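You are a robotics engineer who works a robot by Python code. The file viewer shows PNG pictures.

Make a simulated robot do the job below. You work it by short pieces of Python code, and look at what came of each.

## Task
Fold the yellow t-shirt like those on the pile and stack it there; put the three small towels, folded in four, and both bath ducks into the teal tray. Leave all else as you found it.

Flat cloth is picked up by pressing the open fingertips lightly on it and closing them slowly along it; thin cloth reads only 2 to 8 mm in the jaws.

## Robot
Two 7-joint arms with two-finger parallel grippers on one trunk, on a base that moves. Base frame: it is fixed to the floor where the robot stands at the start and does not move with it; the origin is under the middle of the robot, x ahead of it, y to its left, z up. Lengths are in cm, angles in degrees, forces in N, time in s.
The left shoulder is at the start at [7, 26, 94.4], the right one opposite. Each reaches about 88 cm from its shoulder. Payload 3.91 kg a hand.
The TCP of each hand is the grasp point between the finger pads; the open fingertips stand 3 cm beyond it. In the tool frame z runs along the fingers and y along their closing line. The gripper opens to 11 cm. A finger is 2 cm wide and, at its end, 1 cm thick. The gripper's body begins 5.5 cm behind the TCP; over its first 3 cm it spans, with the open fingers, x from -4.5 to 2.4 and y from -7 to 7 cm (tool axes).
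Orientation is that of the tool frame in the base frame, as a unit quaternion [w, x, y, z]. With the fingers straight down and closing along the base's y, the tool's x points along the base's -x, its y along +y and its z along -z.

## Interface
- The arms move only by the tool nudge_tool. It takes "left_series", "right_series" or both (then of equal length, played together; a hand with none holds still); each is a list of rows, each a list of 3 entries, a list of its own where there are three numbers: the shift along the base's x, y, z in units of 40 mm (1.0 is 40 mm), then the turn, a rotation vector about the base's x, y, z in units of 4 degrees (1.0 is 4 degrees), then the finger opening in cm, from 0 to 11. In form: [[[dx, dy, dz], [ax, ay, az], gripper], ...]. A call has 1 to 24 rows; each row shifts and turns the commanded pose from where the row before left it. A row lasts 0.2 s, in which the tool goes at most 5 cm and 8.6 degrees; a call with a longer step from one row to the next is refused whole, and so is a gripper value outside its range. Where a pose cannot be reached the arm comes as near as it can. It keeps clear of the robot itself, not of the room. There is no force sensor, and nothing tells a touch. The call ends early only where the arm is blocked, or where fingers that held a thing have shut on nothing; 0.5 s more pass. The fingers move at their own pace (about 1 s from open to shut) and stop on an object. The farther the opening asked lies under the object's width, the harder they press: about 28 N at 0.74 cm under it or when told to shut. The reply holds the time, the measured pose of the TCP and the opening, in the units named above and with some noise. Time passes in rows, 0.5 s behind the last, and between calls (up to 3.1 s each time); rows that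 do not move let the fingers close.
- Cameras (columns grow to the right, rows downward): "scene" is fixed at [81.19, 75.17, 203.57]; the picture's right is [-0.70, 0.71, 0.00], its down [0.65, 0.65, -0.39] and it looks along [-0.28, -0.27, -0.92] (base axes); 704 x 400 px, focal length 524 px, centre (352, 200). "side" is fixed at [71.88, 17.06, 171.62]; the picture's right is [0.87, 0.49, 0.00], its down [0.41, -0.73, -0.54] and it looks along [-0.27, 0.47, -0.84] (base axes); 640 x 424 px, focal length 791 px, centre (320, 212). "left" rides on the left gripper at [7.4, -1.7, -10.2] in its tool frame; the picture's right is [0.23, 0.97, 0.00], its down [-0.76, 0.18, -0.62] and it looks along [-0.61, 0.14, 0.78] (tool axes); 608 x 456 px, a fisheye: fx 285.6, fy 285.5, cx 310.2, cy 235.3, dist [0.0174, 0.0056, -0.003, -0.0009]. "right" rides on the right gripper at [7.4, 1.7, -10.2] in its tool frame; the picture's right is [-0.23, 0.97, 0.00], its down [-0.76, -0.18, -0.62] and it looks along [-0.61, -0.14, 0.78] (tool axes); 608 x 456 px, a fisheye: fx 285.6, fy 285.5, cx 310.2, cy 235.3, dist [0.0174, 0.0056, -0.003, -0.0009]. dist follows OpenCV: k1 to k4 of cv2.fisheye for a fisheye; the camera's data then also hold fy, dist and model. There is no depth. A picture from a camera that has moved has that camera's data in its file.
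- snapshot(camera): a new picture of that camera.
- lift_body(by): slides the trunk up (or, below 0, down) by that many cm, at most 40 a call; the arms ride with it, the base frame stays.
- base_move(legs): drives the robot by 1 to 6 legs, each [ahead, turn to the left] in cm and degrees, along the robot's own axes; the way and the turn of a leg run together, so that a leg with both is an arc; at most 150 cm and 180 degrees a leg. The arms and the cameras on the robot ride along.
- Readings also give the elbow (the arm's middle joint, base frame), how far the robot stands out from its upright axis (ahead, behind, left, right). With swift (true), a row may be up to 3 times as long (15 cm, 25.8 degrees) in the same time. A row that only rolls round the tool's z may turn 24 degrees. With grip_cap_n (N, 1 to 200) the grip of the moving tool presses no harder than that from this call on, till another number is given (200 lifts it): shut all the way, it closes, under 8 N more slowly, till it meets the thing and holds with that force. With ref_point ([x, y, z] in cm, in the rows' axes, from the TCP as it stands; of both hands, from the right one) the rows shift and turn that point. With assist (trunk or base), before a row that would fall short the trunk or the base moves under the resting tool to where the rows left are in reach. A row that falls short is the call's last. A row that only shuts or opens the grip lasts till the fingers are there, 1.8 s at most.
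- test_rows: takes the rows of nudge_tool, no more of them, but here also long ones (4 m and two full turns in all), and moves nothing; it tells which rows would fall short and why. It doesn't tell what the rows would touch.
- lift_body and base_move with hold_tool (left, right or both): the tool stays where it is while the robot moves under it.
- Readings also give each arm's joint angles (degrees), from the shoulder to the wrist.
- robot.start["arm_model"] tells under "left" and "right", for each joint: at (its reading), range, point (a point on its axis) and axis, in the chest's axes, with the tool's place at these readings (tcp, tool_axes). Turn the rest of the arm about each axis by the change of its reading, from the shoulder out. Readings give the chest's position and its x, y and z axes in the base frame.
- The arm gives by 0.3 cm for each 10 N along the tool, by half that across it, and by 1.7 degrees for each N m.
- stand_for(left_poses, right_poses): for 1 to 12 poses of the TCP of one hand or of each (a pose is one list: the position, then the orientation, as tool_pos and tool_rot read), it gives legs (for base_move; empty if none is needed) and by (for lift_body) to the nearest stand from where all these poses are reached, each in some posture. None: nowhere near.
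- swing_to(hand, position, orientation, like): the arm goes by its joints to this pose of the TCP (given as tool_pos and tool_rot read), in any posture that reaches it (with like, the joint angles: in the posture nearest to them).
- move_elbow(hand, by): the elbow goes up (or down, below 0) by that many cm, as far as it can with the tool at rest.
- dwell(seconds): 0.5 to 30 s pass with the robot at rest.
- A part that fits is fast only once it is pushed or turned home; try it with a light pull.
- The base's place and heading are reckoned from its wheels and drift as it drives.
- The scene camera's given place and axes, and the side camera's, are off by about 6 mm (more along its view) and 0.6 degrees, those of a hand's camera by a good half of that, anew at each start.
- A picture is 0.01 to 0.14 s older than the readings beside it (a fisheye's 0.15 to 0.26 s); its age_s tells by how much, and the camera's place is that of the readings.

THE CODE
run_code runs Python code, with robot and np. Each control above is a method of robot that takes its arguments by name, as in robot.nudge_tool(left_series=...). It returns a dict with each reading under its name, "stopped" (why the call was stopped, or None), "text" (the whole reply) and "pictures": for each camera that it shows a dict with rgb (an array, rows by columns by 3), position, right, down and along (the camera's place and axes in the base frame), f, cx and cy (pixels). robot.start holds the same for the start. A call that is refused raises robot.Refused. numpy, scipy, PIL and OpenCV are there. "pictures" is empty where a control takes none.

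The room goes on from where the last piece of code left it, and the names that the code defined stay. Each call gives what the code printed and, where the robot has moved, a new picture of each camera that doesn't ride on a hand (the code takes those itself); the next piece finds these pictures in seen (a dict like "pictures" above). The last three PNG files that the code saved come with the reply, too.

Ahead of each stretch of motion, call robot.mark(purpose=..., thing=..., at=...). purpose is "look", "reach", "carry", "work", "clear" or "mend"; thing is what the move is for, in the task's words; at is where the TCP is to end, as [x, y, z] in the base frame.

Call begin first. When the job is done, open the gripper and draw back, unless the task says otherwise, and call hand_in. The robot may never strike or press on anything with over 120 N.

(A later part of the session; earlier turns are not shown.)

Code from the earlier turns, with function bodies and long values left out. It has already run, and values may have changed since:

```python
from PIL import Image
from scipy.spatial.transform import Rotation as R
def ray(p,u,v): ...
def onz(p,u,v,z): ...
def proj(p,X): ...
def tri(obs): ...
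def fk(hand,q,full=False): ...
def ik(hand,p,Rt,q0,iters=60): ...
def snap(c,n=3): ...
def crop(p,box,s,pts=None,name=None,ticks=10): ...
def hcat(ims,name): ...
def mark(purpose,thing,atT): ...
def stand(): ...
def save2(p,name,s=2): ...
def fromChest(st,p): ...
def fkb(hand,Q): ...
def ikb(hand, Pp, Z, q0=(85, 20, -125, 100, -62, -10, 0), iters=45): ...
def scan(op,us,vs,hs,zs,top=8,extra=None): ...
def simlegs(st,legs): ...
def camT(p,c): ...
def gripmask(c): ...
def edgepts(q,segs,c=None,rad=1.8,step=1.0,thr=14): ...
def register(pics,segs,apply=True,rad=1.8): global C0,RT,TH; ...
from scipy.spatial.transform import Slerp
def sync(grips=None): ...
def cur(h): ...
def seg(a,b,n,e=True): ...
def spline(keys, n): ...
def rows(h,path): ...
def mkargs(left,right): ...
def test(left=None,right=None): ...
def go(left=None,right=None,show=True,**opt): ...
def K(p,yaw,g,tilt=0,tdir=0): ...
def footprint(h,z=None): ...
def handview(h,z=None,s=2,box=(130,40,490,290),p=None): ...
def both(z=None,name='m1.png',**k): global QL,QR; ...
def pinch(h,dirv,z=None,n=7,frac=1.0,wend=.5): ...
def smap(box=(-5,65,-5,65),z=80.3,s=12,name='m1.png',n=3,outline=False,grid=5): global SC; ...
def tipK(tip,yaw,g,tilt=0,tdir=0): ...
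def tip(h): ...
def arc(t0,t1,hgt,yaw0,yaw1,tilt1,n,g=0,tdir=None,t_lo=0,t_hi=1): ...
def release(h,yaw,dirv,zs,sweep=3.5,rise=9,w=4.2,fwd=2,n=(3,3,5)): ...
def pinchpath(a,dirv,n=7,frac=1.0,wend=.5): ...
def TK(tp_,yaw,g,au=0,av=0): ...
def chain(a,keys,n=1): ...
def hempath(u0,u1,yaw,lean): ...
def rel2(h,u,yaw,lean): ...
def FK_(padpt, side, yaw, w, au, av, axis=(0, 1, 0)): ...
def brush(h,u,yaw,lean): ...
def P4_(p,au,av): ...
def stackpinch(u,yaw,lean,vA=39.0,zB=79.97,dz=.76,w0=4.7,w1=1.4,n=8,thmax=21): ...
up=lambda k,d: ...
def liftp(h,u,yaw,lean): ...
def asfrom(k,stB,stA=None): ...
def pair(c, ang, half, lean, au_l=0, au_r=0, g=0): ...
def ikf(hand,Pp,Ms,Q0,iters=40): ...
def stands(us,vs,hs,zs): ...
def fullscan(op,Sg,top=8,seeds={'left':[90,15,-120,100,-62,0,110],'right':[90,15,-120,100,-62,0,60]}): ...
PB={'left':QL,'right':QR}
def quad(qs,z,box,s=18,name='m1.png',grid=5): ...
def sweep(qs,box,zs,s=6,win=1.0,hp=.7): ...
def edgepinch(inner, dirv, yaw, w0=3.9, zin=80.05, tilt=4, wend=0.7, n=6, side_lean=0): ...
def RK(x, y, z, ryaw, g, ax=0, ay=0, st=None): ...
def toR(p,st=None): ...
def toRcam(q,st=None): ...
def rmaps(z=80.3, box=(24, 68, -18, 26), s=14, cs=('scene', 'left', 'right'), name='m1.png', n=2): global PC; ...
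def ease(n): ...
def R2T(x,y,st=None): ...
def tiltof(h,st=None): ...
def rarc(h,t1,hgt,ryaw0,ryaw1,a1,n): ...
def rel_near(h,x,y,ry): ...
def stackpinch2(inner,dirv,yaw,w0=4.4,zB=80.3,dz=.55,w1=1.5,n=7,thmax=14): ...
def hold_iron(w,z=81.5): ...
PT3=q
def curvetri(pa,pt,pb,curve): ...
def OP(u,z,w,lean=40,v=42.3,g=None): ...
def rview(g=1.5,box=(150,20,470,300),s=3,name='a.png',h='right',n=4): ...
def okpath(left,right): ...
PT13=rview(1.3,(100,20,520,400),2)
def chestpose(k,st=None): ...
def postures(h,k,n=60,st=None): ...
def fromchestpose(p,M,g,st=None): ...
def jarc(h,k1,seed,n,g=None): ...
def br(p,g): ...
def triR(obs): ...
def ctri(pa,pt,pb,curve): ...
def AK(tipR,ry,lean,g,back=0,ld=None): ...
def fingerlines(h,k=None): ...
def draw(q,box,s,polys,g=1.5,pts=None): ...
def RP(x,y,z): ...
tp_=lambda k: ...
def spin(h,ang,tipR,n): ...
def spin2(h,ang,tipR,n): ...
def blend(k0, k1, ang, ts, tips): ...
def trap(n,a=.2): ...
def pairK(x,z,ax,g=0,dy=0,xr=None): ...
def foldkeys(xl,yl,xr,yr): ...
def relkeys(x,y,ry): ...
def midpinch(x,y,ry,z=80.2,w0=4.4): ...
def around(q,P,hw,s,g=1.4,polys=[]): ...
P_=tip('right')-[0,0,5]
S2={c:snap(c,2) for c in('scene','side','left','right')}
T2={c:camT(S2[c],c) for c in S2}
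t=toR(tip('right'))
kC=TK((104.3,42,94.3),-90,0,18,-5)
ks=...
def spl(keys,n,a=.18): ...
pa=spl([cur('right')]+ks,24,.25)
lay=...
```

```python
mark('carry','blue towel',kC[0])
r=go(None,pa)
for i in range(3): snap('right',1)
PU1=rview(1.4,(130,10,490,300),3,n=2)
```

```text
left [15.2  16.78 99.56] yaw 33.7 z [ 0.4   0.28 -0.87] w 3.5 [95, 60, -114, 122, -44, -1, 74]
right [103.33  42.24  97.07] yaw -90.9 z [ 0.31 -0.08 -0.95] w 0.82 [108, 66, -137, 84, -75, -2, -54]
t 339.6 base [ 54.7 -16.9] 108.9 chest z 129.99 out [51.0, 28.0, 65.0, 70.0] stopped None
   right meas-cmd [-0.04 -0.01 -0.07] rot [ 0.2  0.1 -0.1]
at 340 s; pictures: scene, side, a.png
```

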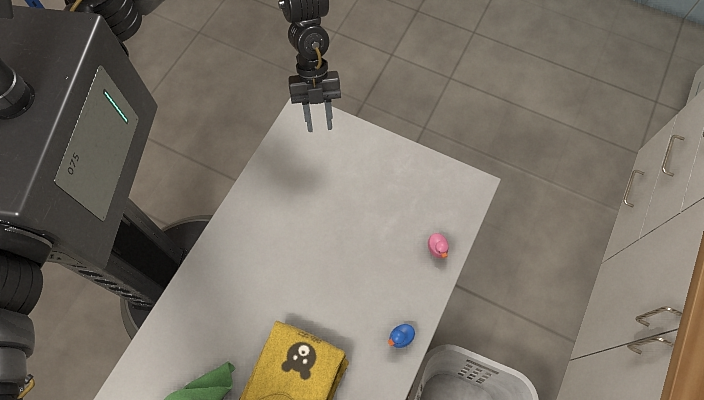

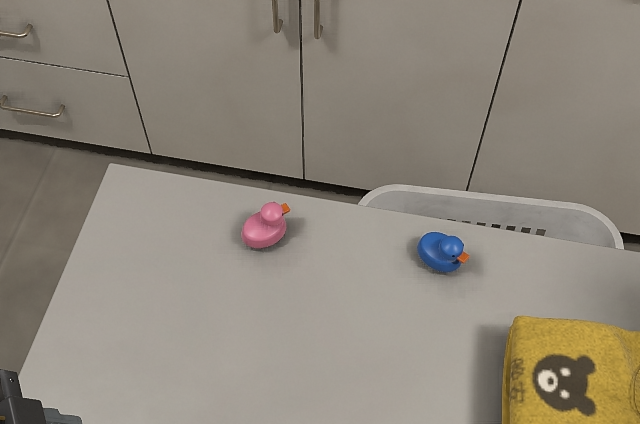

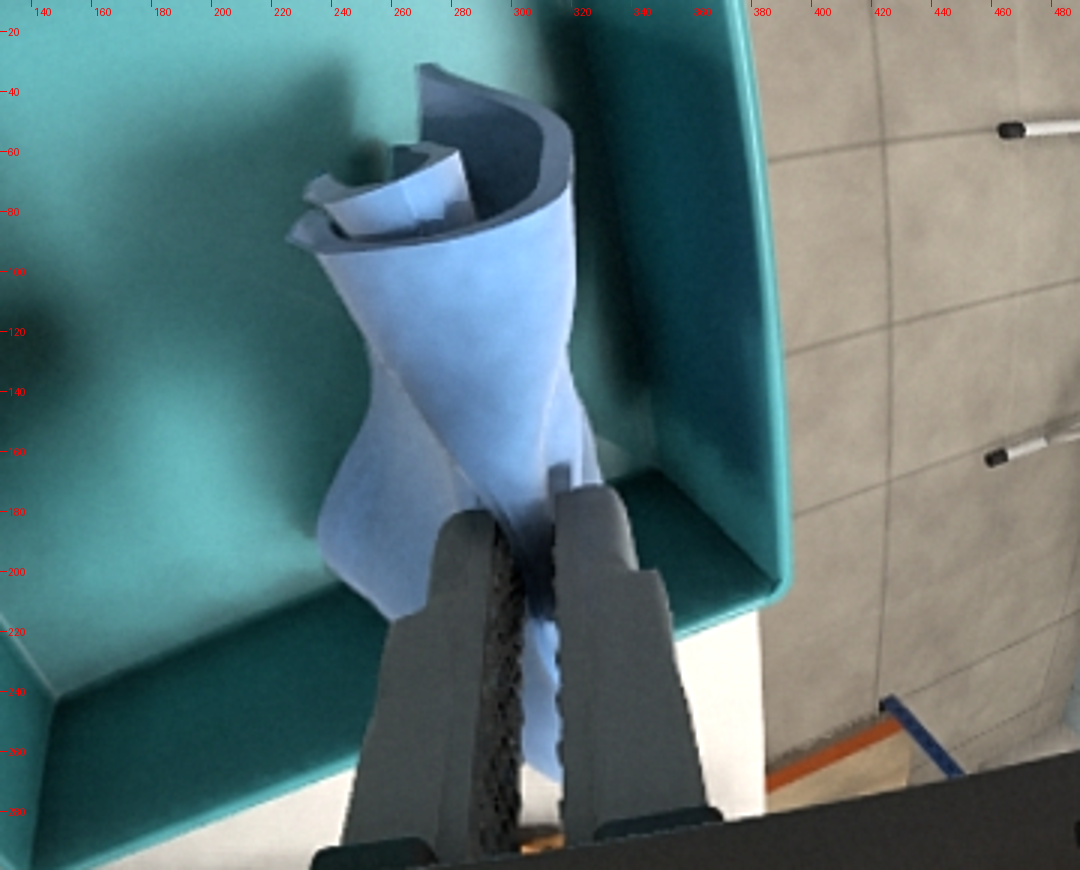

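```python
t=tip('right')
def onsphere(q,u,v,c,rad):
    o,d=ray(q,u,v);d=d/np.linalg.norm(d);b=d@(o-c);D=b*b-((o-c)@(o-c)-rad**2);return o+d*(-b+np.sqrt(max(D,0)))
for nm,pt,rad in[('lead fold',(236,188),13),('lead open',(262,59),13),('trail open',(271,32),12.8),('trail fold',(330,172),12.9)]:
    print(nm,onsphere(PU1,*pt,t,rad).round(1))
```

```text
lead fold [99.7 37.7 82.9]
lead open [105.4  47.6  82.6]
trail open [106.3  49.6  84.2]
trail fold [108.4  36.1  83.6]
at 340 s; pictures: none, as the robot has not moved
```

```python
ks=[TK((107.3,42.5,94.0),-90,0,18,-5),TK((109.3,42.6,92.9),-90,0,18,-5),TK((108.3,42.6,91.1),-90,0,20,-5),TK((105.5,42.7,90.1),-90,0,22,-4),TK((100.5,42.9,89.4),-90,0,22,-3)]
pa=spl([cur('right')]+ks,13,.2);print(okpath(None,pa))
mark('carry','blue towel',ks[-1][0])
r=go(None,pa+[pa[-1]])
PU2=rview(1.4,(130,10,490,300),3,n=2)
```

```text
OK
left [15.19 16.77 99.56] yaw 33.7 z [ 0.4   0.28 -0.87] w 3.5 [95, 60, -114, 122, -44, -1, 74]
right [99.32 43.06 92.17] yaw -90.7 z [ 0.37 -0.06 -0.93] w 0.82 [94, 61, -127, 84, -74, -8, -47]
t 343.2 base [ 54.7 -16.9] 108.9 chest z 129.9 out [53.0, 28.0, 65.0, 66.0] stopped None
   right meas-cmd [-0.06  0.01 -0.01] rot [-0.2  0.2 -0.1]
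at 343 s; pictures: scene, side, a.png
```

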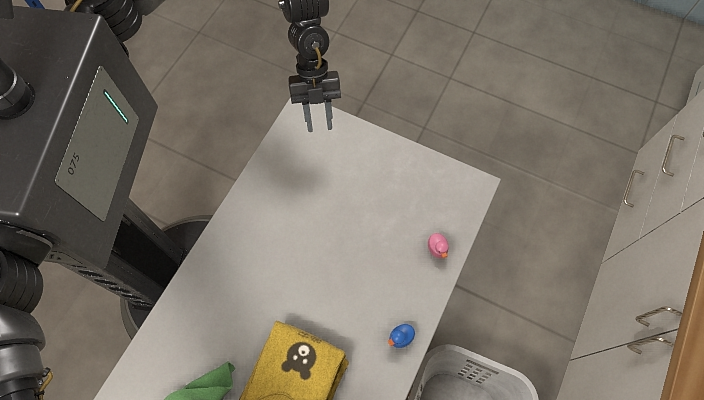

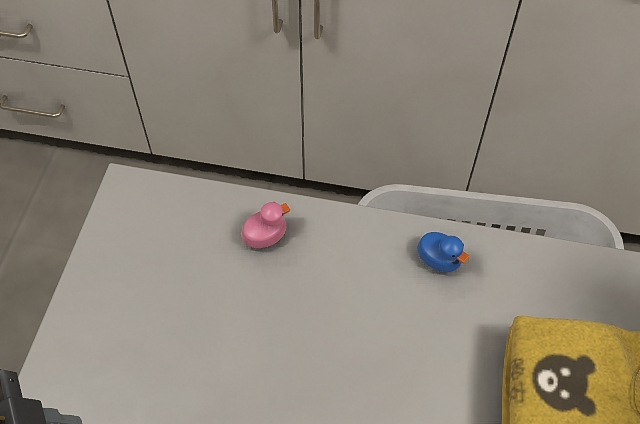

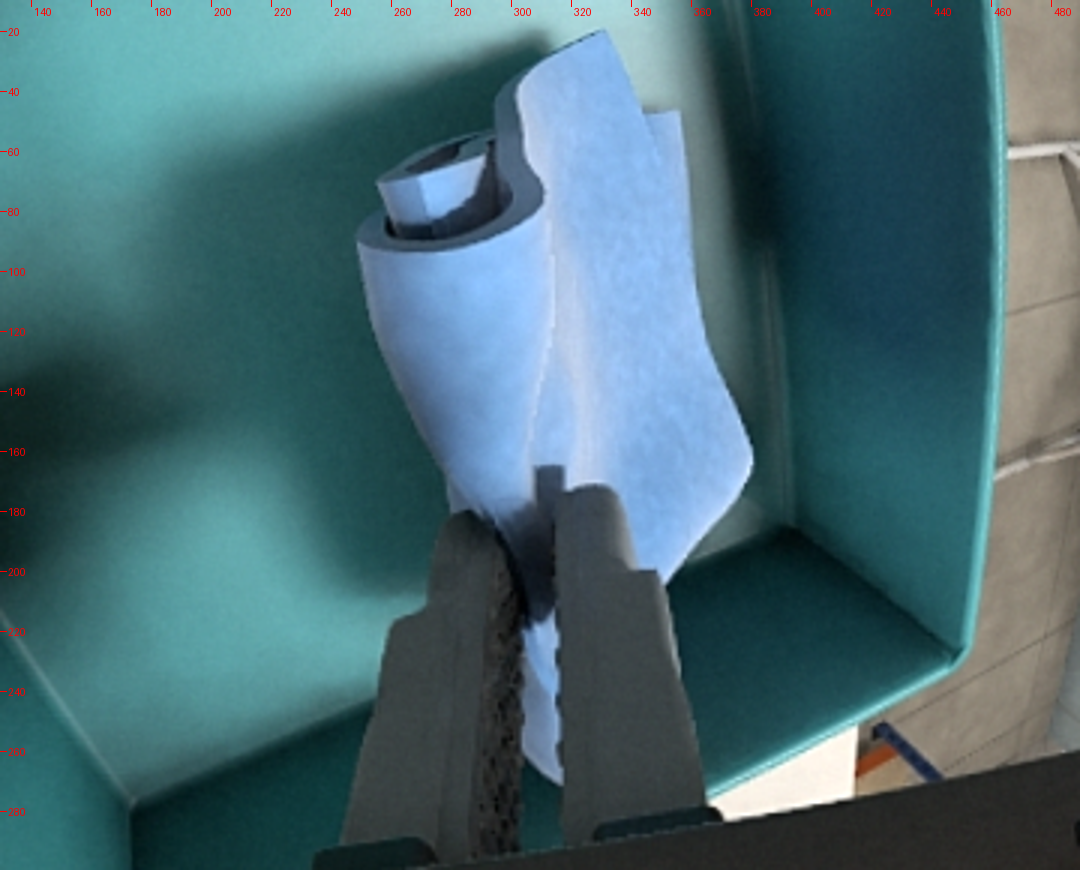

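```python
ks=[TK((97.0,43,87.3),-90,0,19,-2),TK((94.6,43,84.3),-90,0,13,0),TK((93.8,43,82.4),-90,0,8,0)]
pa=spl([cur('right')]+ks,8,.2);print(okpath(None,pa))
mark('carry','blue towel',ks[-1][0])
r=go(None,pa+[pa[-1]])
PU3=rview(1.4,(170,10,530,300),3,n=2)
quad([br(PU3,1.4)],81.5,(86,113,32,56),s=24,name='b.png')
```

```text
OK
left [15.2  16.75 99.58] yaw 33.7 z [ 0.4   0.28 -0.87] w 3.5 [95, 60, -114, 122, -44, -1, 74]
right [93.36 42.97 85.44] yaw -90.2 z [ 0.14 -0.   -0.99] w 0.79 [84, 61, -122, 84, -58, -5, -46]
t 345.2 base [ 54.7 -16.9] 108.9 chest z 129.9 out [54.0, 28.0, 65.0, 65.0] stopped None
   right meas-cmd [-0.02 -0.03  0.07] rot [-0.2 -0.1 -0.2]
at 345 s; pictures: scene, side, a.png, b.png
```

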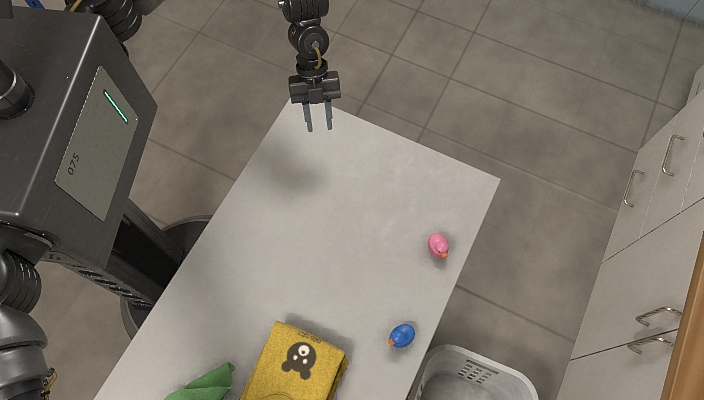

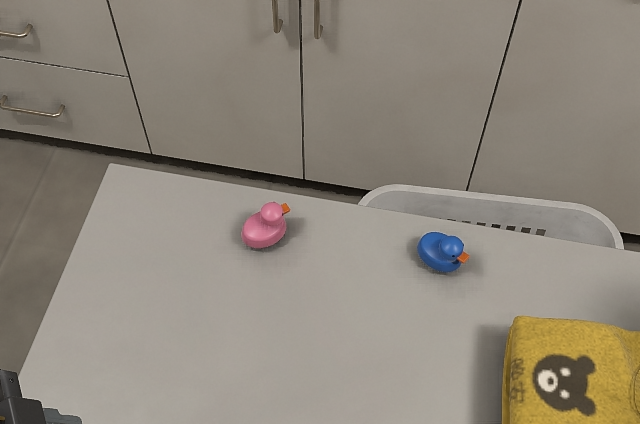

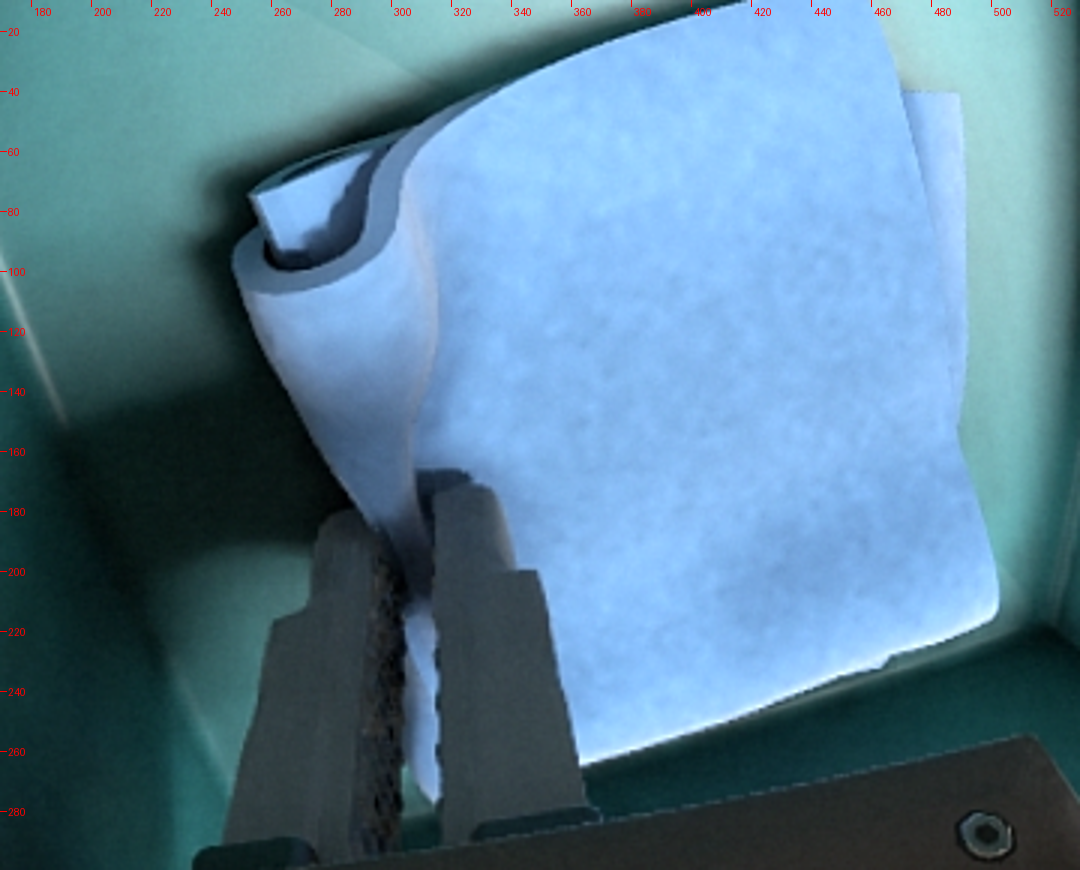

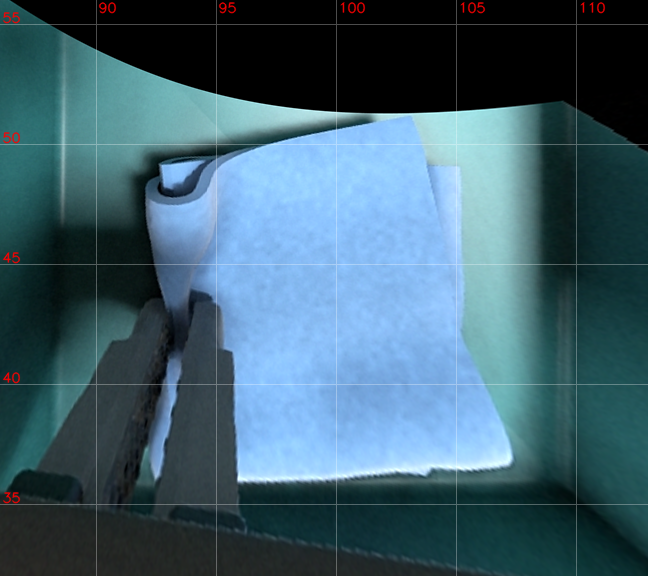

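```python
rel=[TK((93.5,43,82.4),-90,1.8,7,0),TK((92.9,43,82.5),-90,2.8,5,0),TK((92.3,43,82.8),-90,3.0,3,0),TK((92.0,43,83.8),-90,3.0,1,0)]
kU=TK((97,42,93),-90,3.5,0,0)
pa=rel+spl([rel[-1],TK((92.5,43,87),-90,3.2,0,0),kU],6,.3);print(okpath(None,pa))
mark('clear','blue towel',kU[0])
r=go(None,pa+[pa[-1]])
PU4=rview(1.4,(170,10,470,260),3,n=3)
quad([br(PU4,1.4)],82,(86,113,32,56),s=24,name='b.png')
```

```text
OK
left [15.19 16.77 99.55] yaw 33.7 z [ 0.4   0.28 -0.87] w 3.5 [95, 60, -114, 122, -44, -1, 74]
right [96.98 42.04 96.02] yaw -90.1 z [ 0.  0. -1.] w 3.56 [97, 75, -116, 91, -71, 2, -55]
t 347.6 base [ 54.7 -16.9] 108.9 chest z 129.9 out [51.0, 28.0, 65.0, 68.0] stopped None
   right meas-cmd [-0.02  0.04  0.02] rot [ 0.2 -0.  -0.1]
at 348 s; pictures: scene, side, a.png, b.png
```

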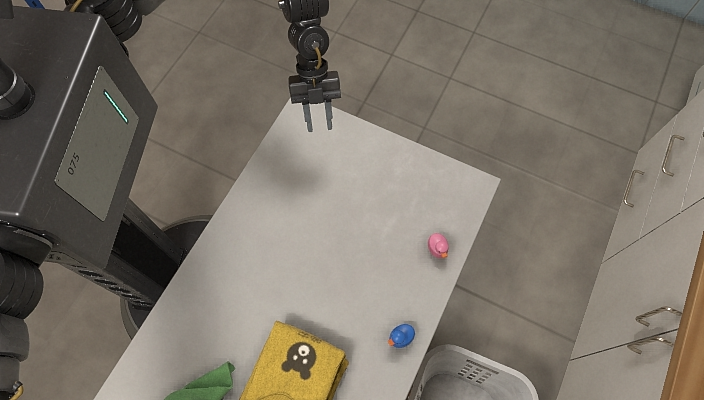

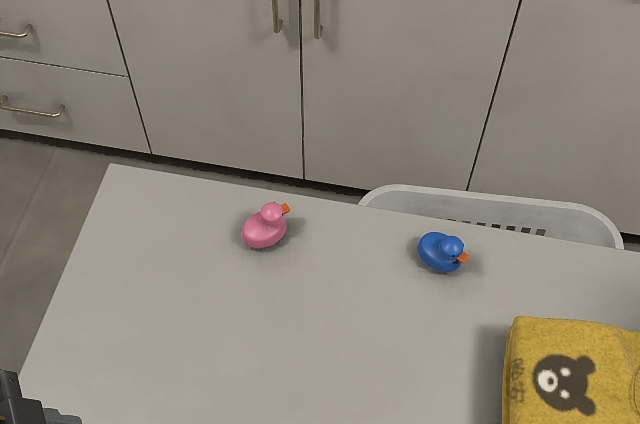

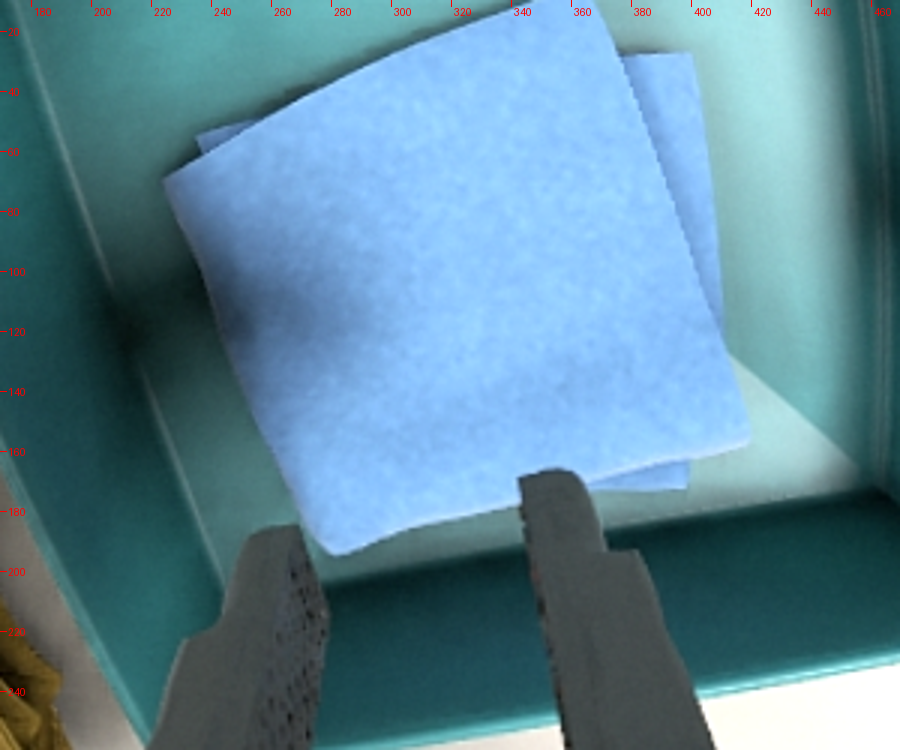

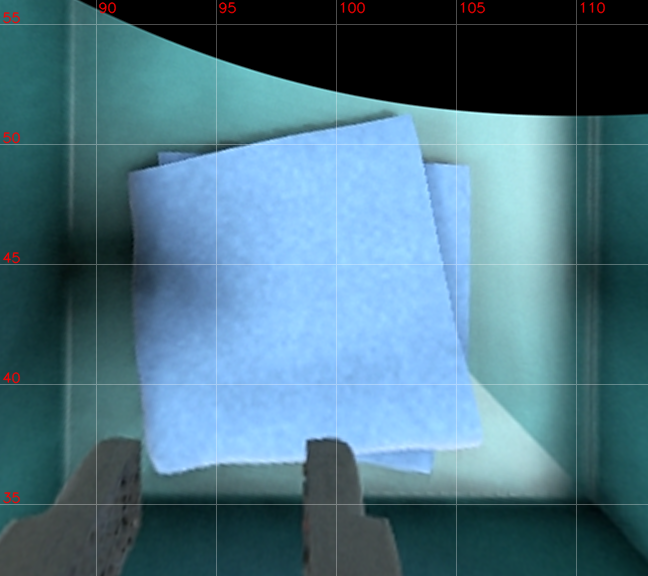

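```python
for av in(0,10,18):
    ks=[TK((100,50,88),-90,2,0,av*.6),TK((101.2,53.2,83.5),-90,1.5,0,av),TK((101.2,53.1,81.1),-90,1.5,0,av)]
    pa=spl([cur('right')]+ks,9,.25);pb=seg(ks[-1],TK((101.6,50.4,81.1),-90,1.5,0,av),4)
    print(av,okpath(None,pa+pb))
a=br(PU4,1.0);a['rgb']=np.clip((PU4['rgb'].astype(float)-40)*2,0,255).astype(np.uint8)
crop(a,(200,0,430,100),5,name='a.png',ticks=20)
for nm,pt,pt3 in[('top fold corner',(420,157),(502,213)),('bottom open corner',(400,28),(490,41))]: print(nm,tri([(PU4,*pt),(PU3,*pt3)]))
```

```text
0 OK
10 OK
18 OK
top fold corner (array([105.88,  38.06,  82.87]), [0.14, 0.14])
bottom open corner (array([105.91,  49.02,  80.66]), [0.02, 0.02])
at 348 s; pictures: scene, side, a.png
```

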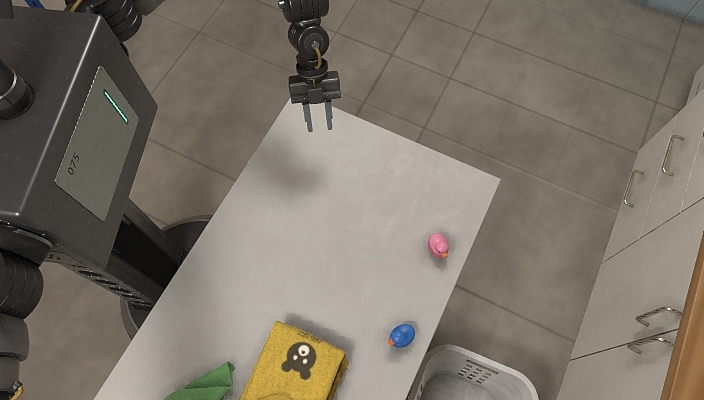

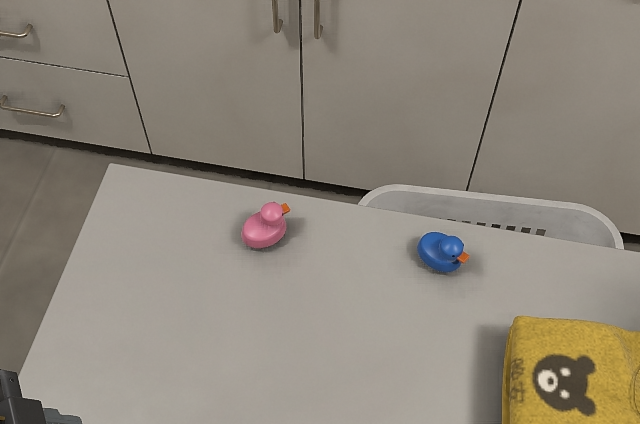

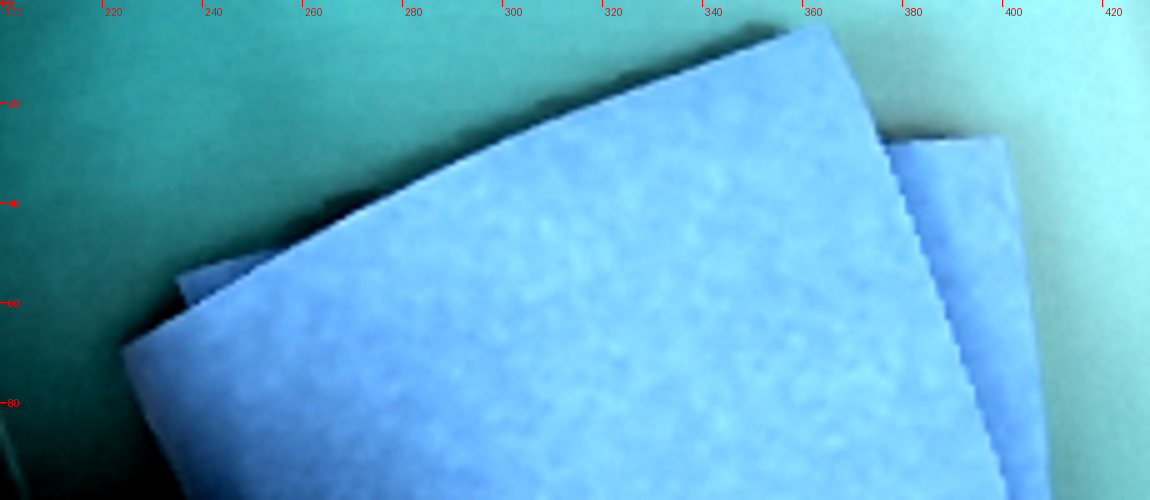

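```python
ks=[TK((100,50,88),-90,2,0,0),TK((101.2,53.2,83.5),-90,1.5,0,0),TK((101.2,53.1,81.0),-90,1.5,0,0)]
pa=spl([cur('right')]+ks,8,.25);ke=TK((101.7,50.2,81.0),-90,1.5,0,0);pb=seg(ks[-1],ke,5)
kU=TK((100.5,46,92),-90,3.0,0,0)
pc=spl([ke,TK((101.7,51.0,82.2),-90,1.5,0,0),TK((101.5,50.3,86.5),-90,2,0,0),kU],6,.3)
print(okpath(None,pa+pb+pc))
mark('mend','blue towel',ke[0])
r=go(None,pa+pb+pc+[kU])
PU5=rview(1.4,(130,10,430,260),3,n=3)
quad([br(PU5,1.4)],82,(86,113,32,56),s=24,name='b.png')
```

```text
OK
left [15.18 16.81 99.54] yaw 33.7 z [ 0.4   0.28 -0.87] w 3.5 [95, 60, -114, 122, -44, -1, 74]
right [100.51  46.    94.97] yaw -90.1 z [ 0.  0. -1.] w 2.84 [92, 70, -113, 74, -70, 6, -66]
t 352.0 base [ 54.7 -16.9] 108.9 chest z 129.9 out [54.0, 28.0, 65.0, 70.0] stopped None
   right meas-cmd [ 0.01  0.   -0.03] rot [ 0.1 -0.1 -0.1]
at 352 s; pictures: scene, side, a.png, b.png
```

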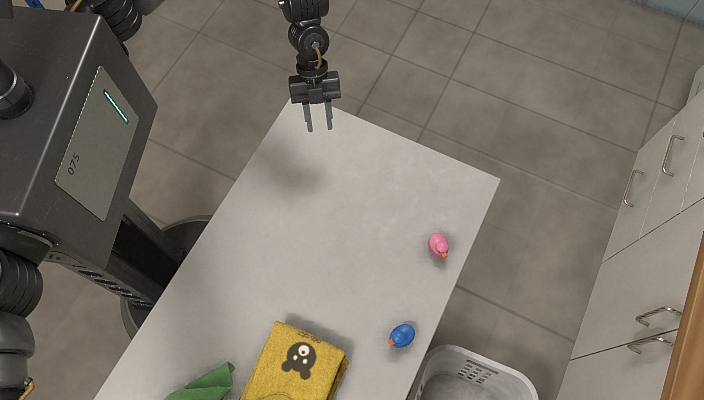

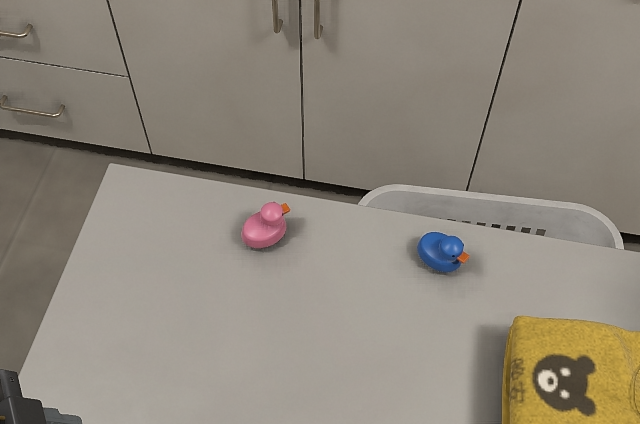

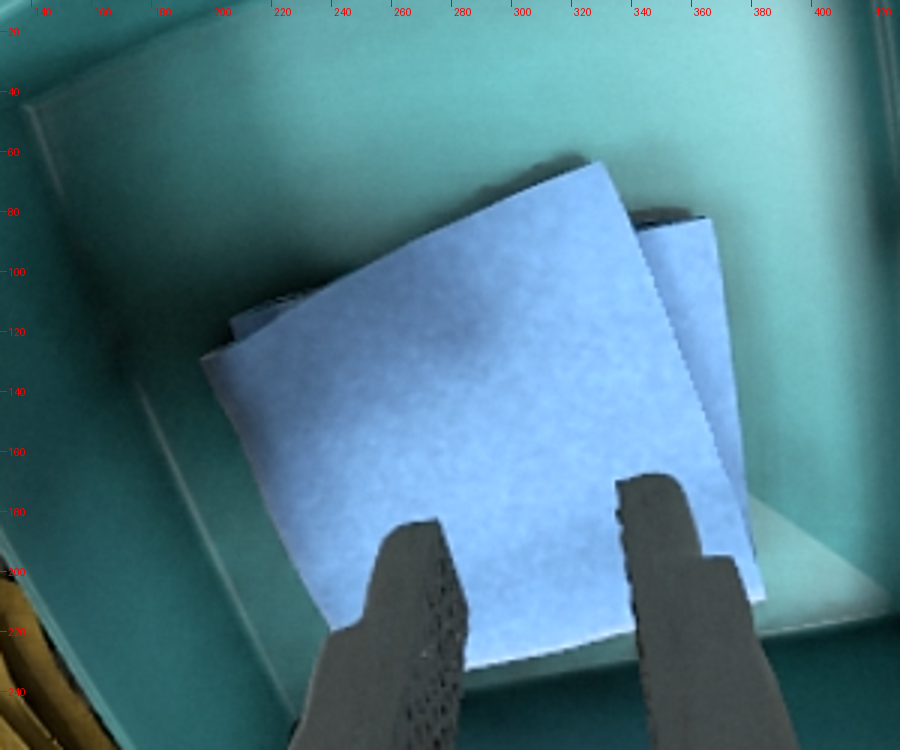

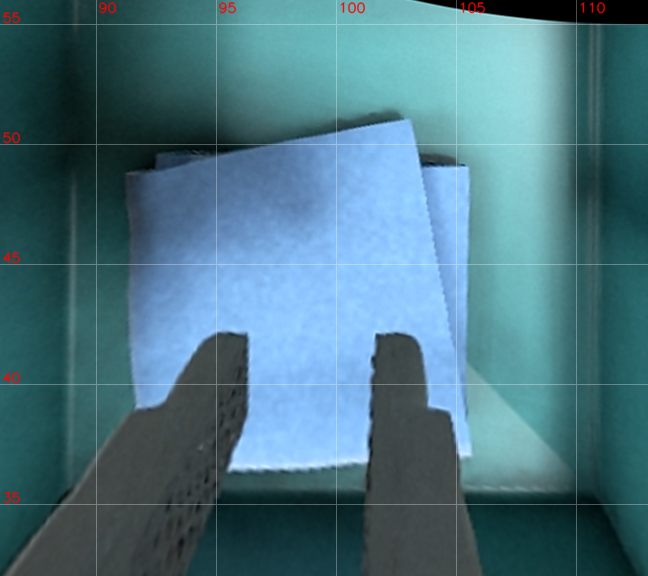

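```python
for nm,a,b in[('top open corner',(364,4),(330,63)),('closed open-side',(224,69),(196,129)),('bottom',(400,27),(366,82))]: print(nm,tri([(PU4,*a),(PU5,*b)]))
q=PB['right'];q=q if 'rgb' in q and abs(q['position'][2]-100)<40 else q
print(q['position'],q.keys())
try: quad([br(q,1.3)],81,(66,120,-2,34),s=22,name='a.png')
except Exception as e: print(e)
save2(q,'b.png',2)
```

```text
top open corner (array([102.99,  51.17,  82.75]), [0.06, 0.06])
closed open-side (array([91.49, 48.88, 82.48]), [0.05, 0.05])
bottom (array([105.45,  49.13,  82.22]), [0.02, 0.02])
[ 66.23294396  52.11641226 124.49240927] dict_keys(['position', 'right', 'down', 'along', 'f', 'cx', 'cy', 'fy', 'dist', 'model', 'age_s', 'rgb', 'r'])
at 352 s; pictures: a.png, b.png
```

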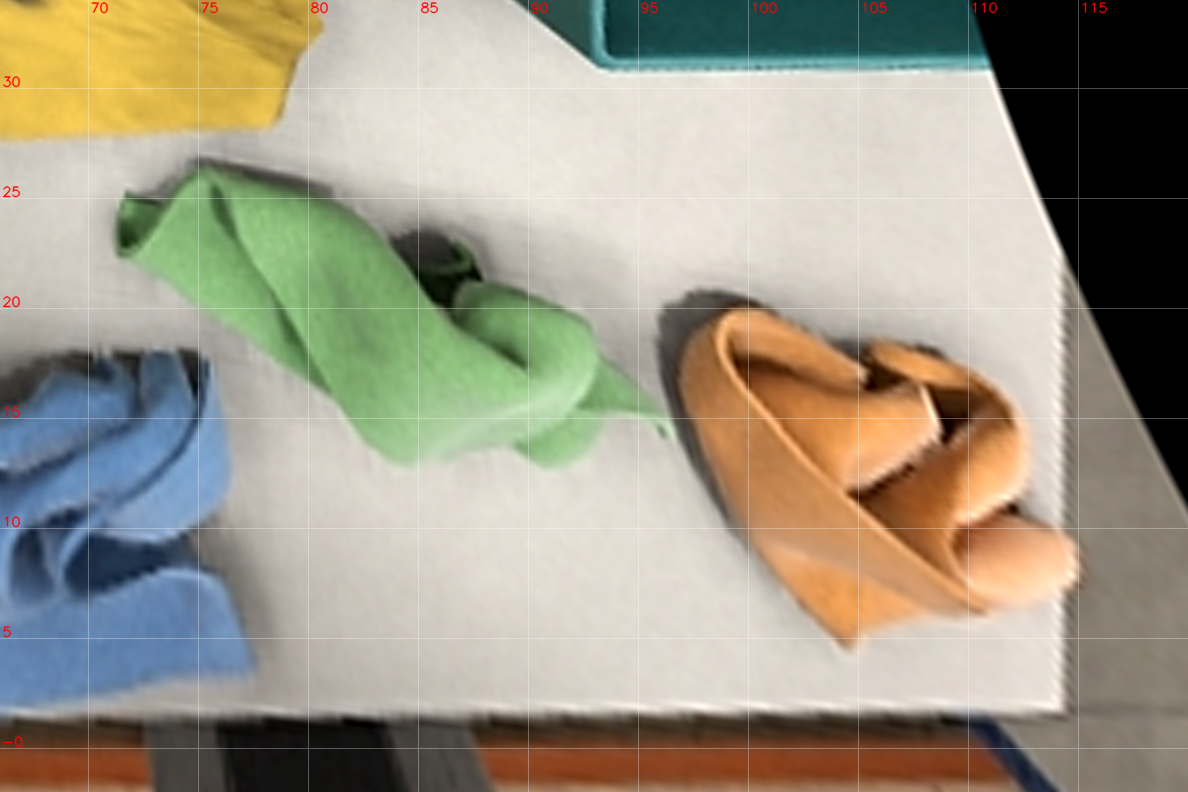

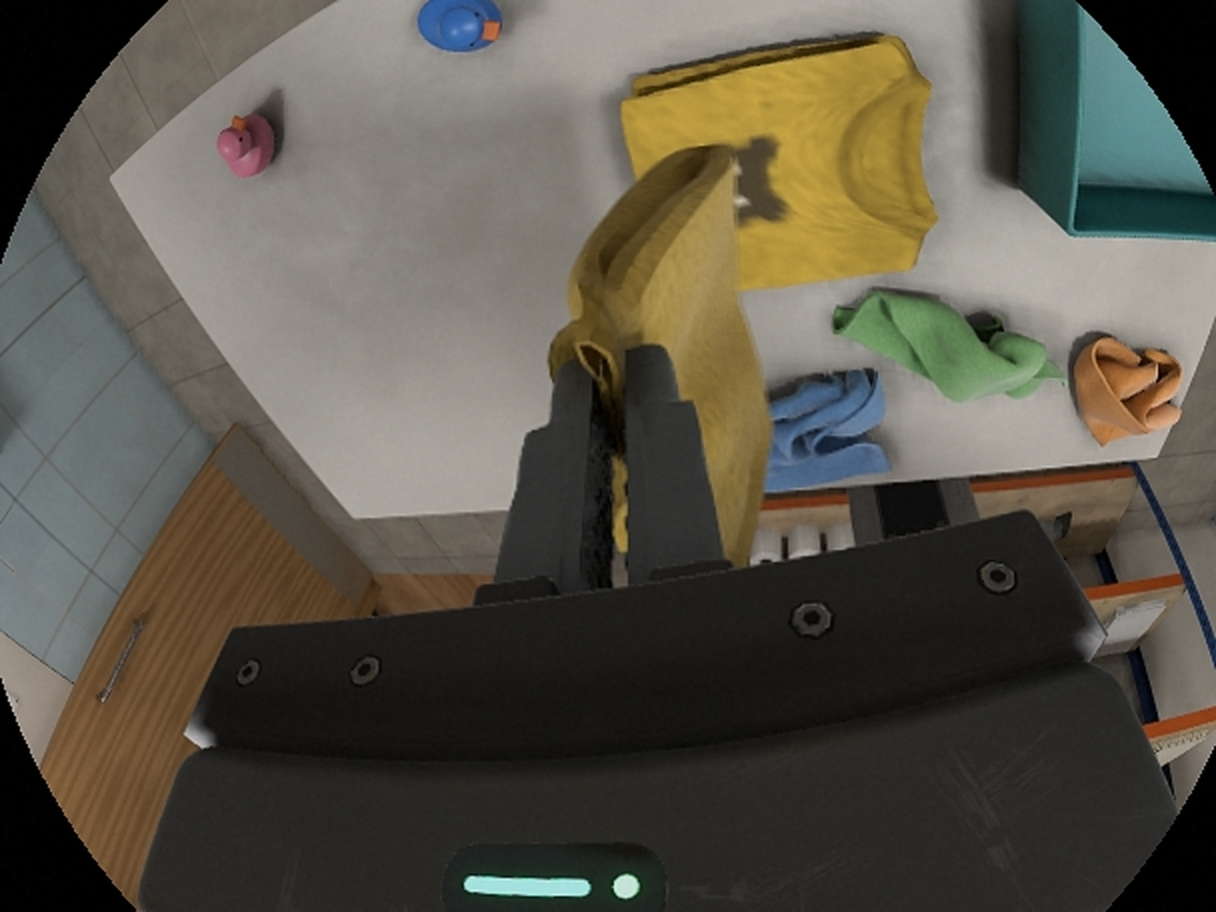

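```python
kH=TK((90,16,94),-90,3.8,0,0)
pa=spl([cur('right'),TK((98,37,95),-90,3.3,0,0),kH],11,.25);o=okpath(None,pa);print(o)
if o=='OK':
    mark('reach','green towel',TK((87,13,80.5),-90,3.8)[0])
    r=go(None,pa+[pa[-1]])
    p=snap('right',4);PG1=camT(p,'right');save2(br(p,1.2),'a.png',2)
```

```text
right hand would fall short: row 10, 11 (row 10: joint 4 at its end (1 is at the shoulder); short by 2.4 cm and 0.0 degrees; the last pose is in reach with the trunk move
at 352 s; pictures: scene, side
```

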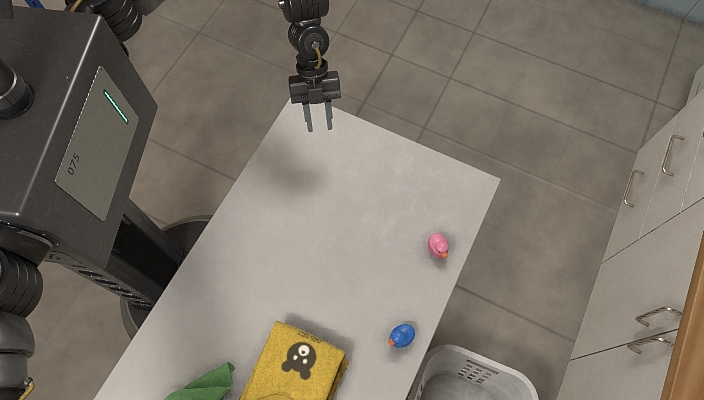

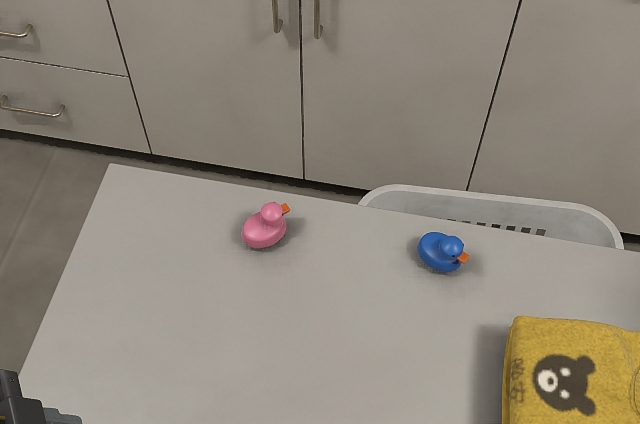

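```python
kH=TK((91,17,91),-90,3.8,-4,-8)
pa=spl([cur('right'),TK((98,37,94.5),-90,3.3,0,0),TK((95,28,94),-90,3.6,-2,-4),kH],11,.25);o=okpath(None,pa);print(o)
if o=='OK':
    mark('reach','green towel',TK((87,13,80.5),-90,3.8)[0])
    r=go(None,pa+[pa[-1]])
    p=snap('right',4);PG1=camT(p,'right');save2(br(p,1.2),'a.png',2)
```

```text
OK
left [15.19 16.76 99.57] yaw 33.7 z [ 0.4   0.28 -0.87] w 3.5 [95, 60, -114, 122, -44, -1, 74]
right [91.18 17.36 94.02] yaw -89.9 z [-0.07 -0.14 -0.99] w 3.73 [84, 93, -113, 138, -70, -12, -30]
t 354.8 base [ 54.7 -16.9] 108.9 chest z 129.9 out [50.0, 28.0, 65.0, 71.0] stopped None
   right meas-cmd [-0.03 -0.05  0.06] rot [ 0.2 -0.2 -0.1]
at 355 s; pictures: scene, side, a.png
```

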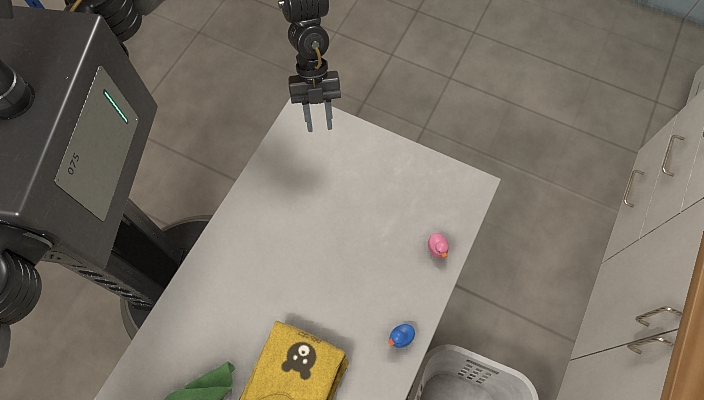

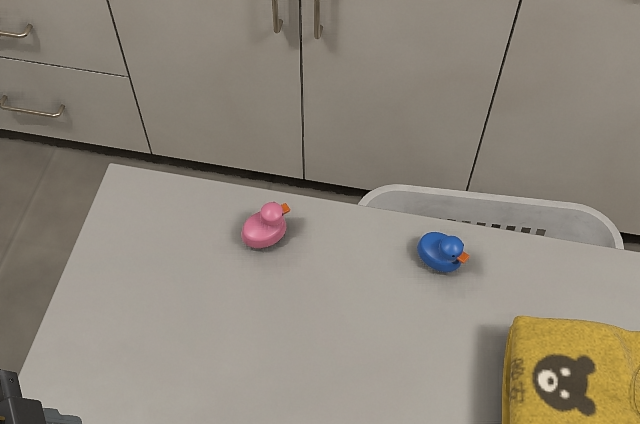

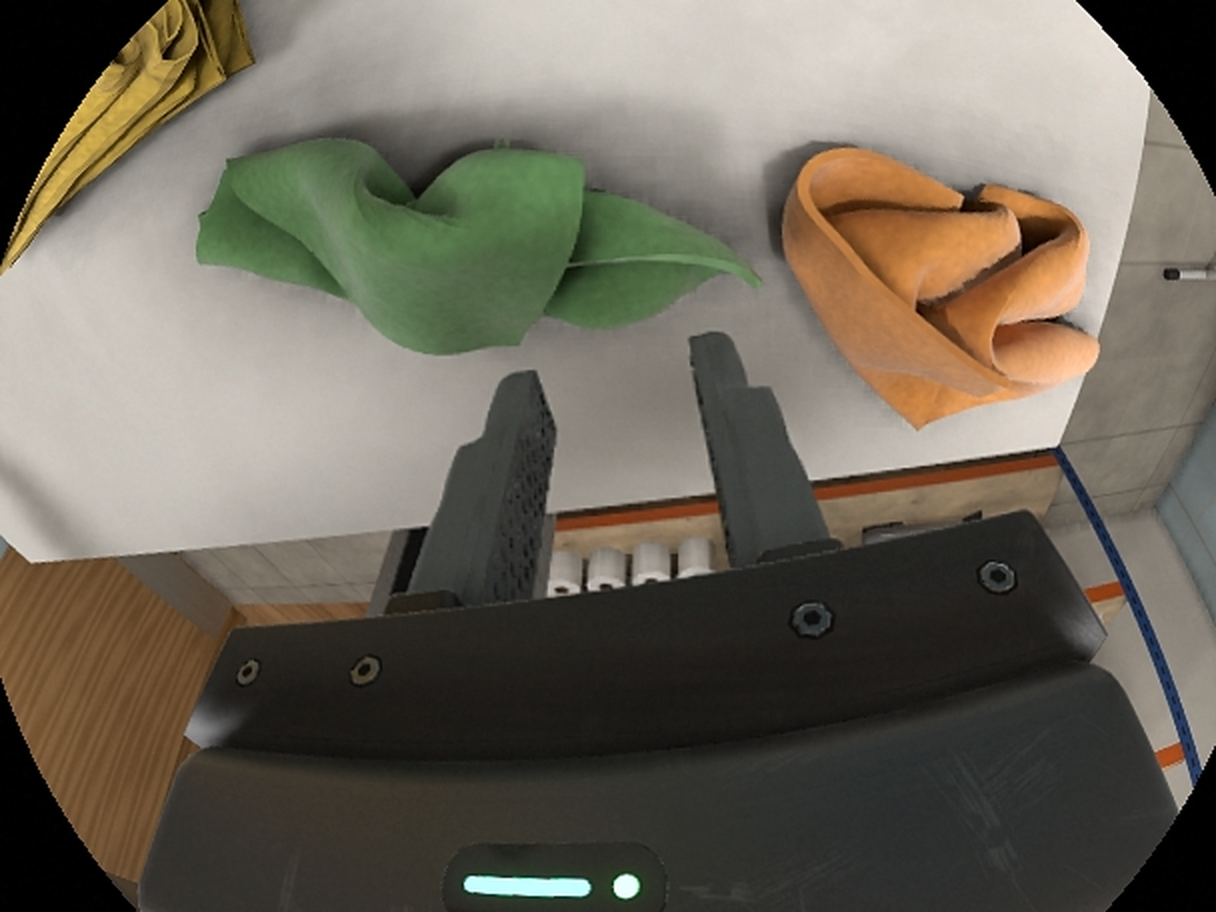

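```python
p=snap('right',8);PG1=camT(p,'right')
q=PB['right']
hcat([crop(br(PG1,1.4),(250,70,400,190),6),crop(br(q,1.3),(485,150,545,210),12)],'a.png')
print(PG1['position'])
for n in['P1','PT1','PT2','PB']:
    v=globals()[n];print(n,type(v),list(v.keys())[:6])
```

```text
[ 93.33255948  25.59595795 102.3617439 ]
P1 <class 'dict'> ['scene', 'side', 'left', 'right']
PT1 <class 'dict'> ['position', 'right', 'down', 'along', 'f', 'cx']
PT2 <class 'dict'> ['position', 'right', 'down', 'along', 'f', 'cx']
PB <class 'dict'> ['left', 'right']
at 355 s; pictures: a.png
```

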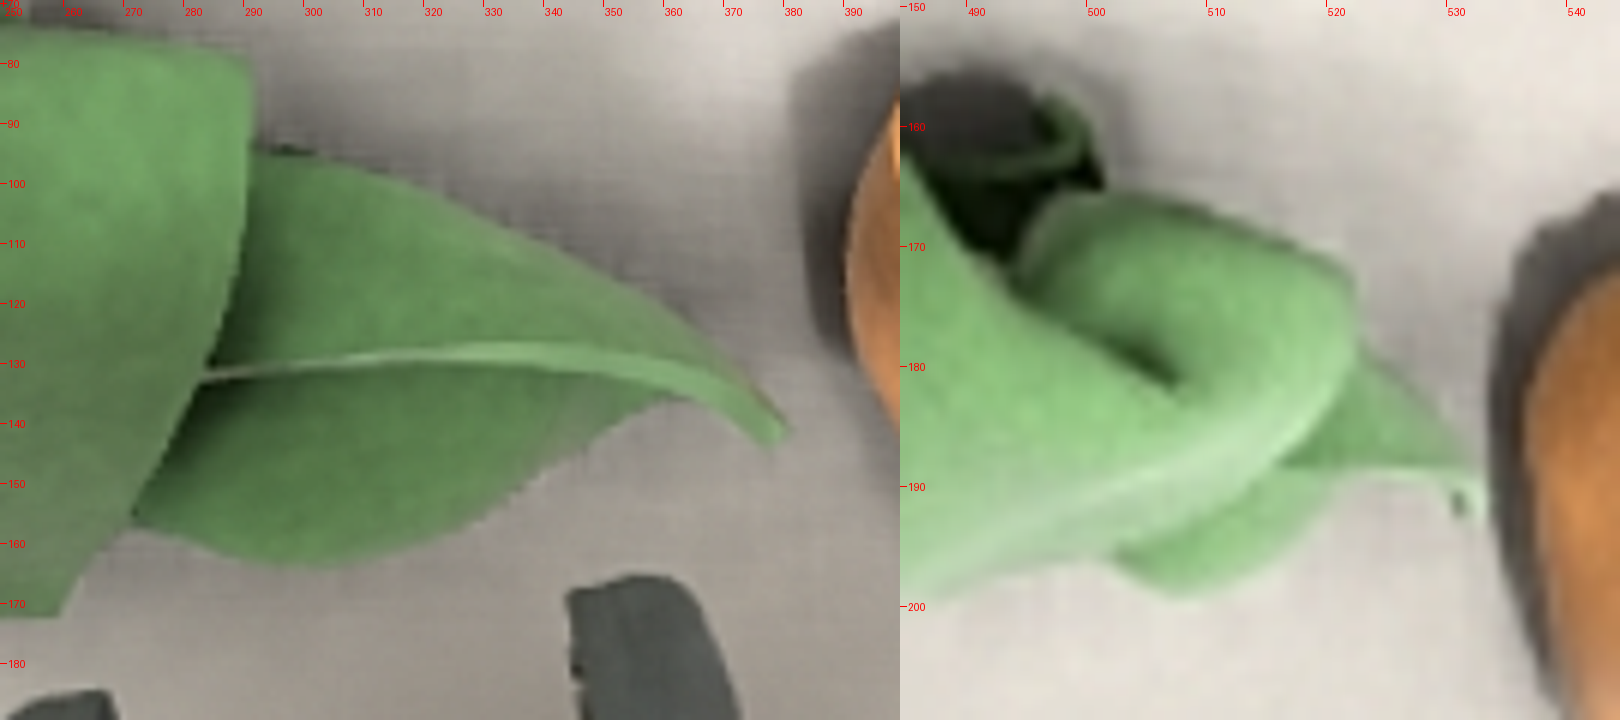

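```python
print('tip',tri([(PG1,379,142),(q,532.5,192.5)]))
print('orange corner',tri([(PG1,459,214),(q,552,222)]),onz(PG1,459,214,80.2).round(1))
print('flap corner a',onz(PG1,259,172,80.3).round(1),onz(PG1,259,172,82).round(1))
cvb=[(516,188),(522,188),(528,188.4),(531,189.5),(533,192)]
for pt in[(300,131),(320,129),(340,128),(360,132),(372,137)]: print(pt,curvetri(PG1,pt,q,cvb))
for pt in[(300,163),(330,155),(345,143),(360,136)]: print(pt,onz(PG1,*pt,80.2).round(1),onz(PG1,*pt,81.2).round(1))
```

```text
tip (array([95.61, 14.61, 82.19]), [0.46, 0.46])
orange corner (array([102.04,   7.74,  84.36]), [0.48, 0.48]) [104.2   2.8  80.2]
flap corner a [84.3 12.1 80.3] [85.  13.2 82. ]
(300, 131) ((array([90.16, 17.72, 84.27]), [0.5, 0.5]), array([516., 188.]))
(320, 129) ((array([91.23, 16.51, 82.49]), [0.27, 0.27]), array([516., 188.]))
(340, 128) ((array([92.53, 15.03, 80.38]), [0.02, 0.02]), array([516., 188.]))
(360, 132) ((array([94.19, 13.26, 78.27]), [0.0, 0.0]), array([518., 188.]))
(372, 137) ((array([95.43, 11.24, 75.85]), [0.0, 0.0]), array([517., 188.]))
(300, 163) [88.3 12.2 80.2] [88.6 12.8 81.2]
(330, 155) [91.2 12.4 80.2] [91.3 13.  81.2]
(345, 143) [92.7 13.4 80.2] [92.7 14.  81.2]
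(360, 136) [94.1 13.9 80.2] [94.  14.4 81.2]
at 355 s; pictures: none, as the robot has not moved
```

```python
print('rod foot',onz(PG1,583,137,0).round(0),[onz(PT3,*p,0).round(0) for p in[(571,90),(550,205)]])
hcat([Image.fromarray(PU1['rgb']),Image.fromarray(PT13['rgb'])],'a.png')
for pt in[(459,214),(436,191),(420,165),(480,205),(505,199),(495,197),(470,191)]: print(pt,onz(PG1,*pt,80.3).round(1))
k0,cl=edgepinch((105,5.6),74,164,w0=3.9,zin=80.0,tilt=4)
kH=up(k0,5.5)
pa=spl([cur('right'),TK((99,11,89.5),-150,3.8,0,0),kH],17,.2);test(None,pa+seg(kH,k0,3))
q1,e=ik('right',*chestpose(k0),[60,100,-100,120,-50,0,60]);print(q1.round(),e,fromChest(stand(),fk('right',q1,True)[2][3]).round())
```

```text
rod foot [211. -38.   0.] [array([213.,  24.,   0.]), array([214., -40.,   0.])]
(459, 214) [104.1   2.9  80.3]
(436, 191) [101.1   6.6  80.3]
(420, 165) [99.3 10.1 80.3]
(480, 205) [106.6   3.9  80.3]
(505, 199) [109.8   4.3  80.3]
(495, 197) [108.3   4.8  80.3]
(470, 191) [105.    6.1  80.3]
right_series 20 max step 2.4 cm 7.5 deg
every row is in reach
[  50.  100. -145.  122.    9.  -27.   23.] 0.01630082369679684 [114.   5. 131.]
at 355 s; pictures: scene, side, a.png
```

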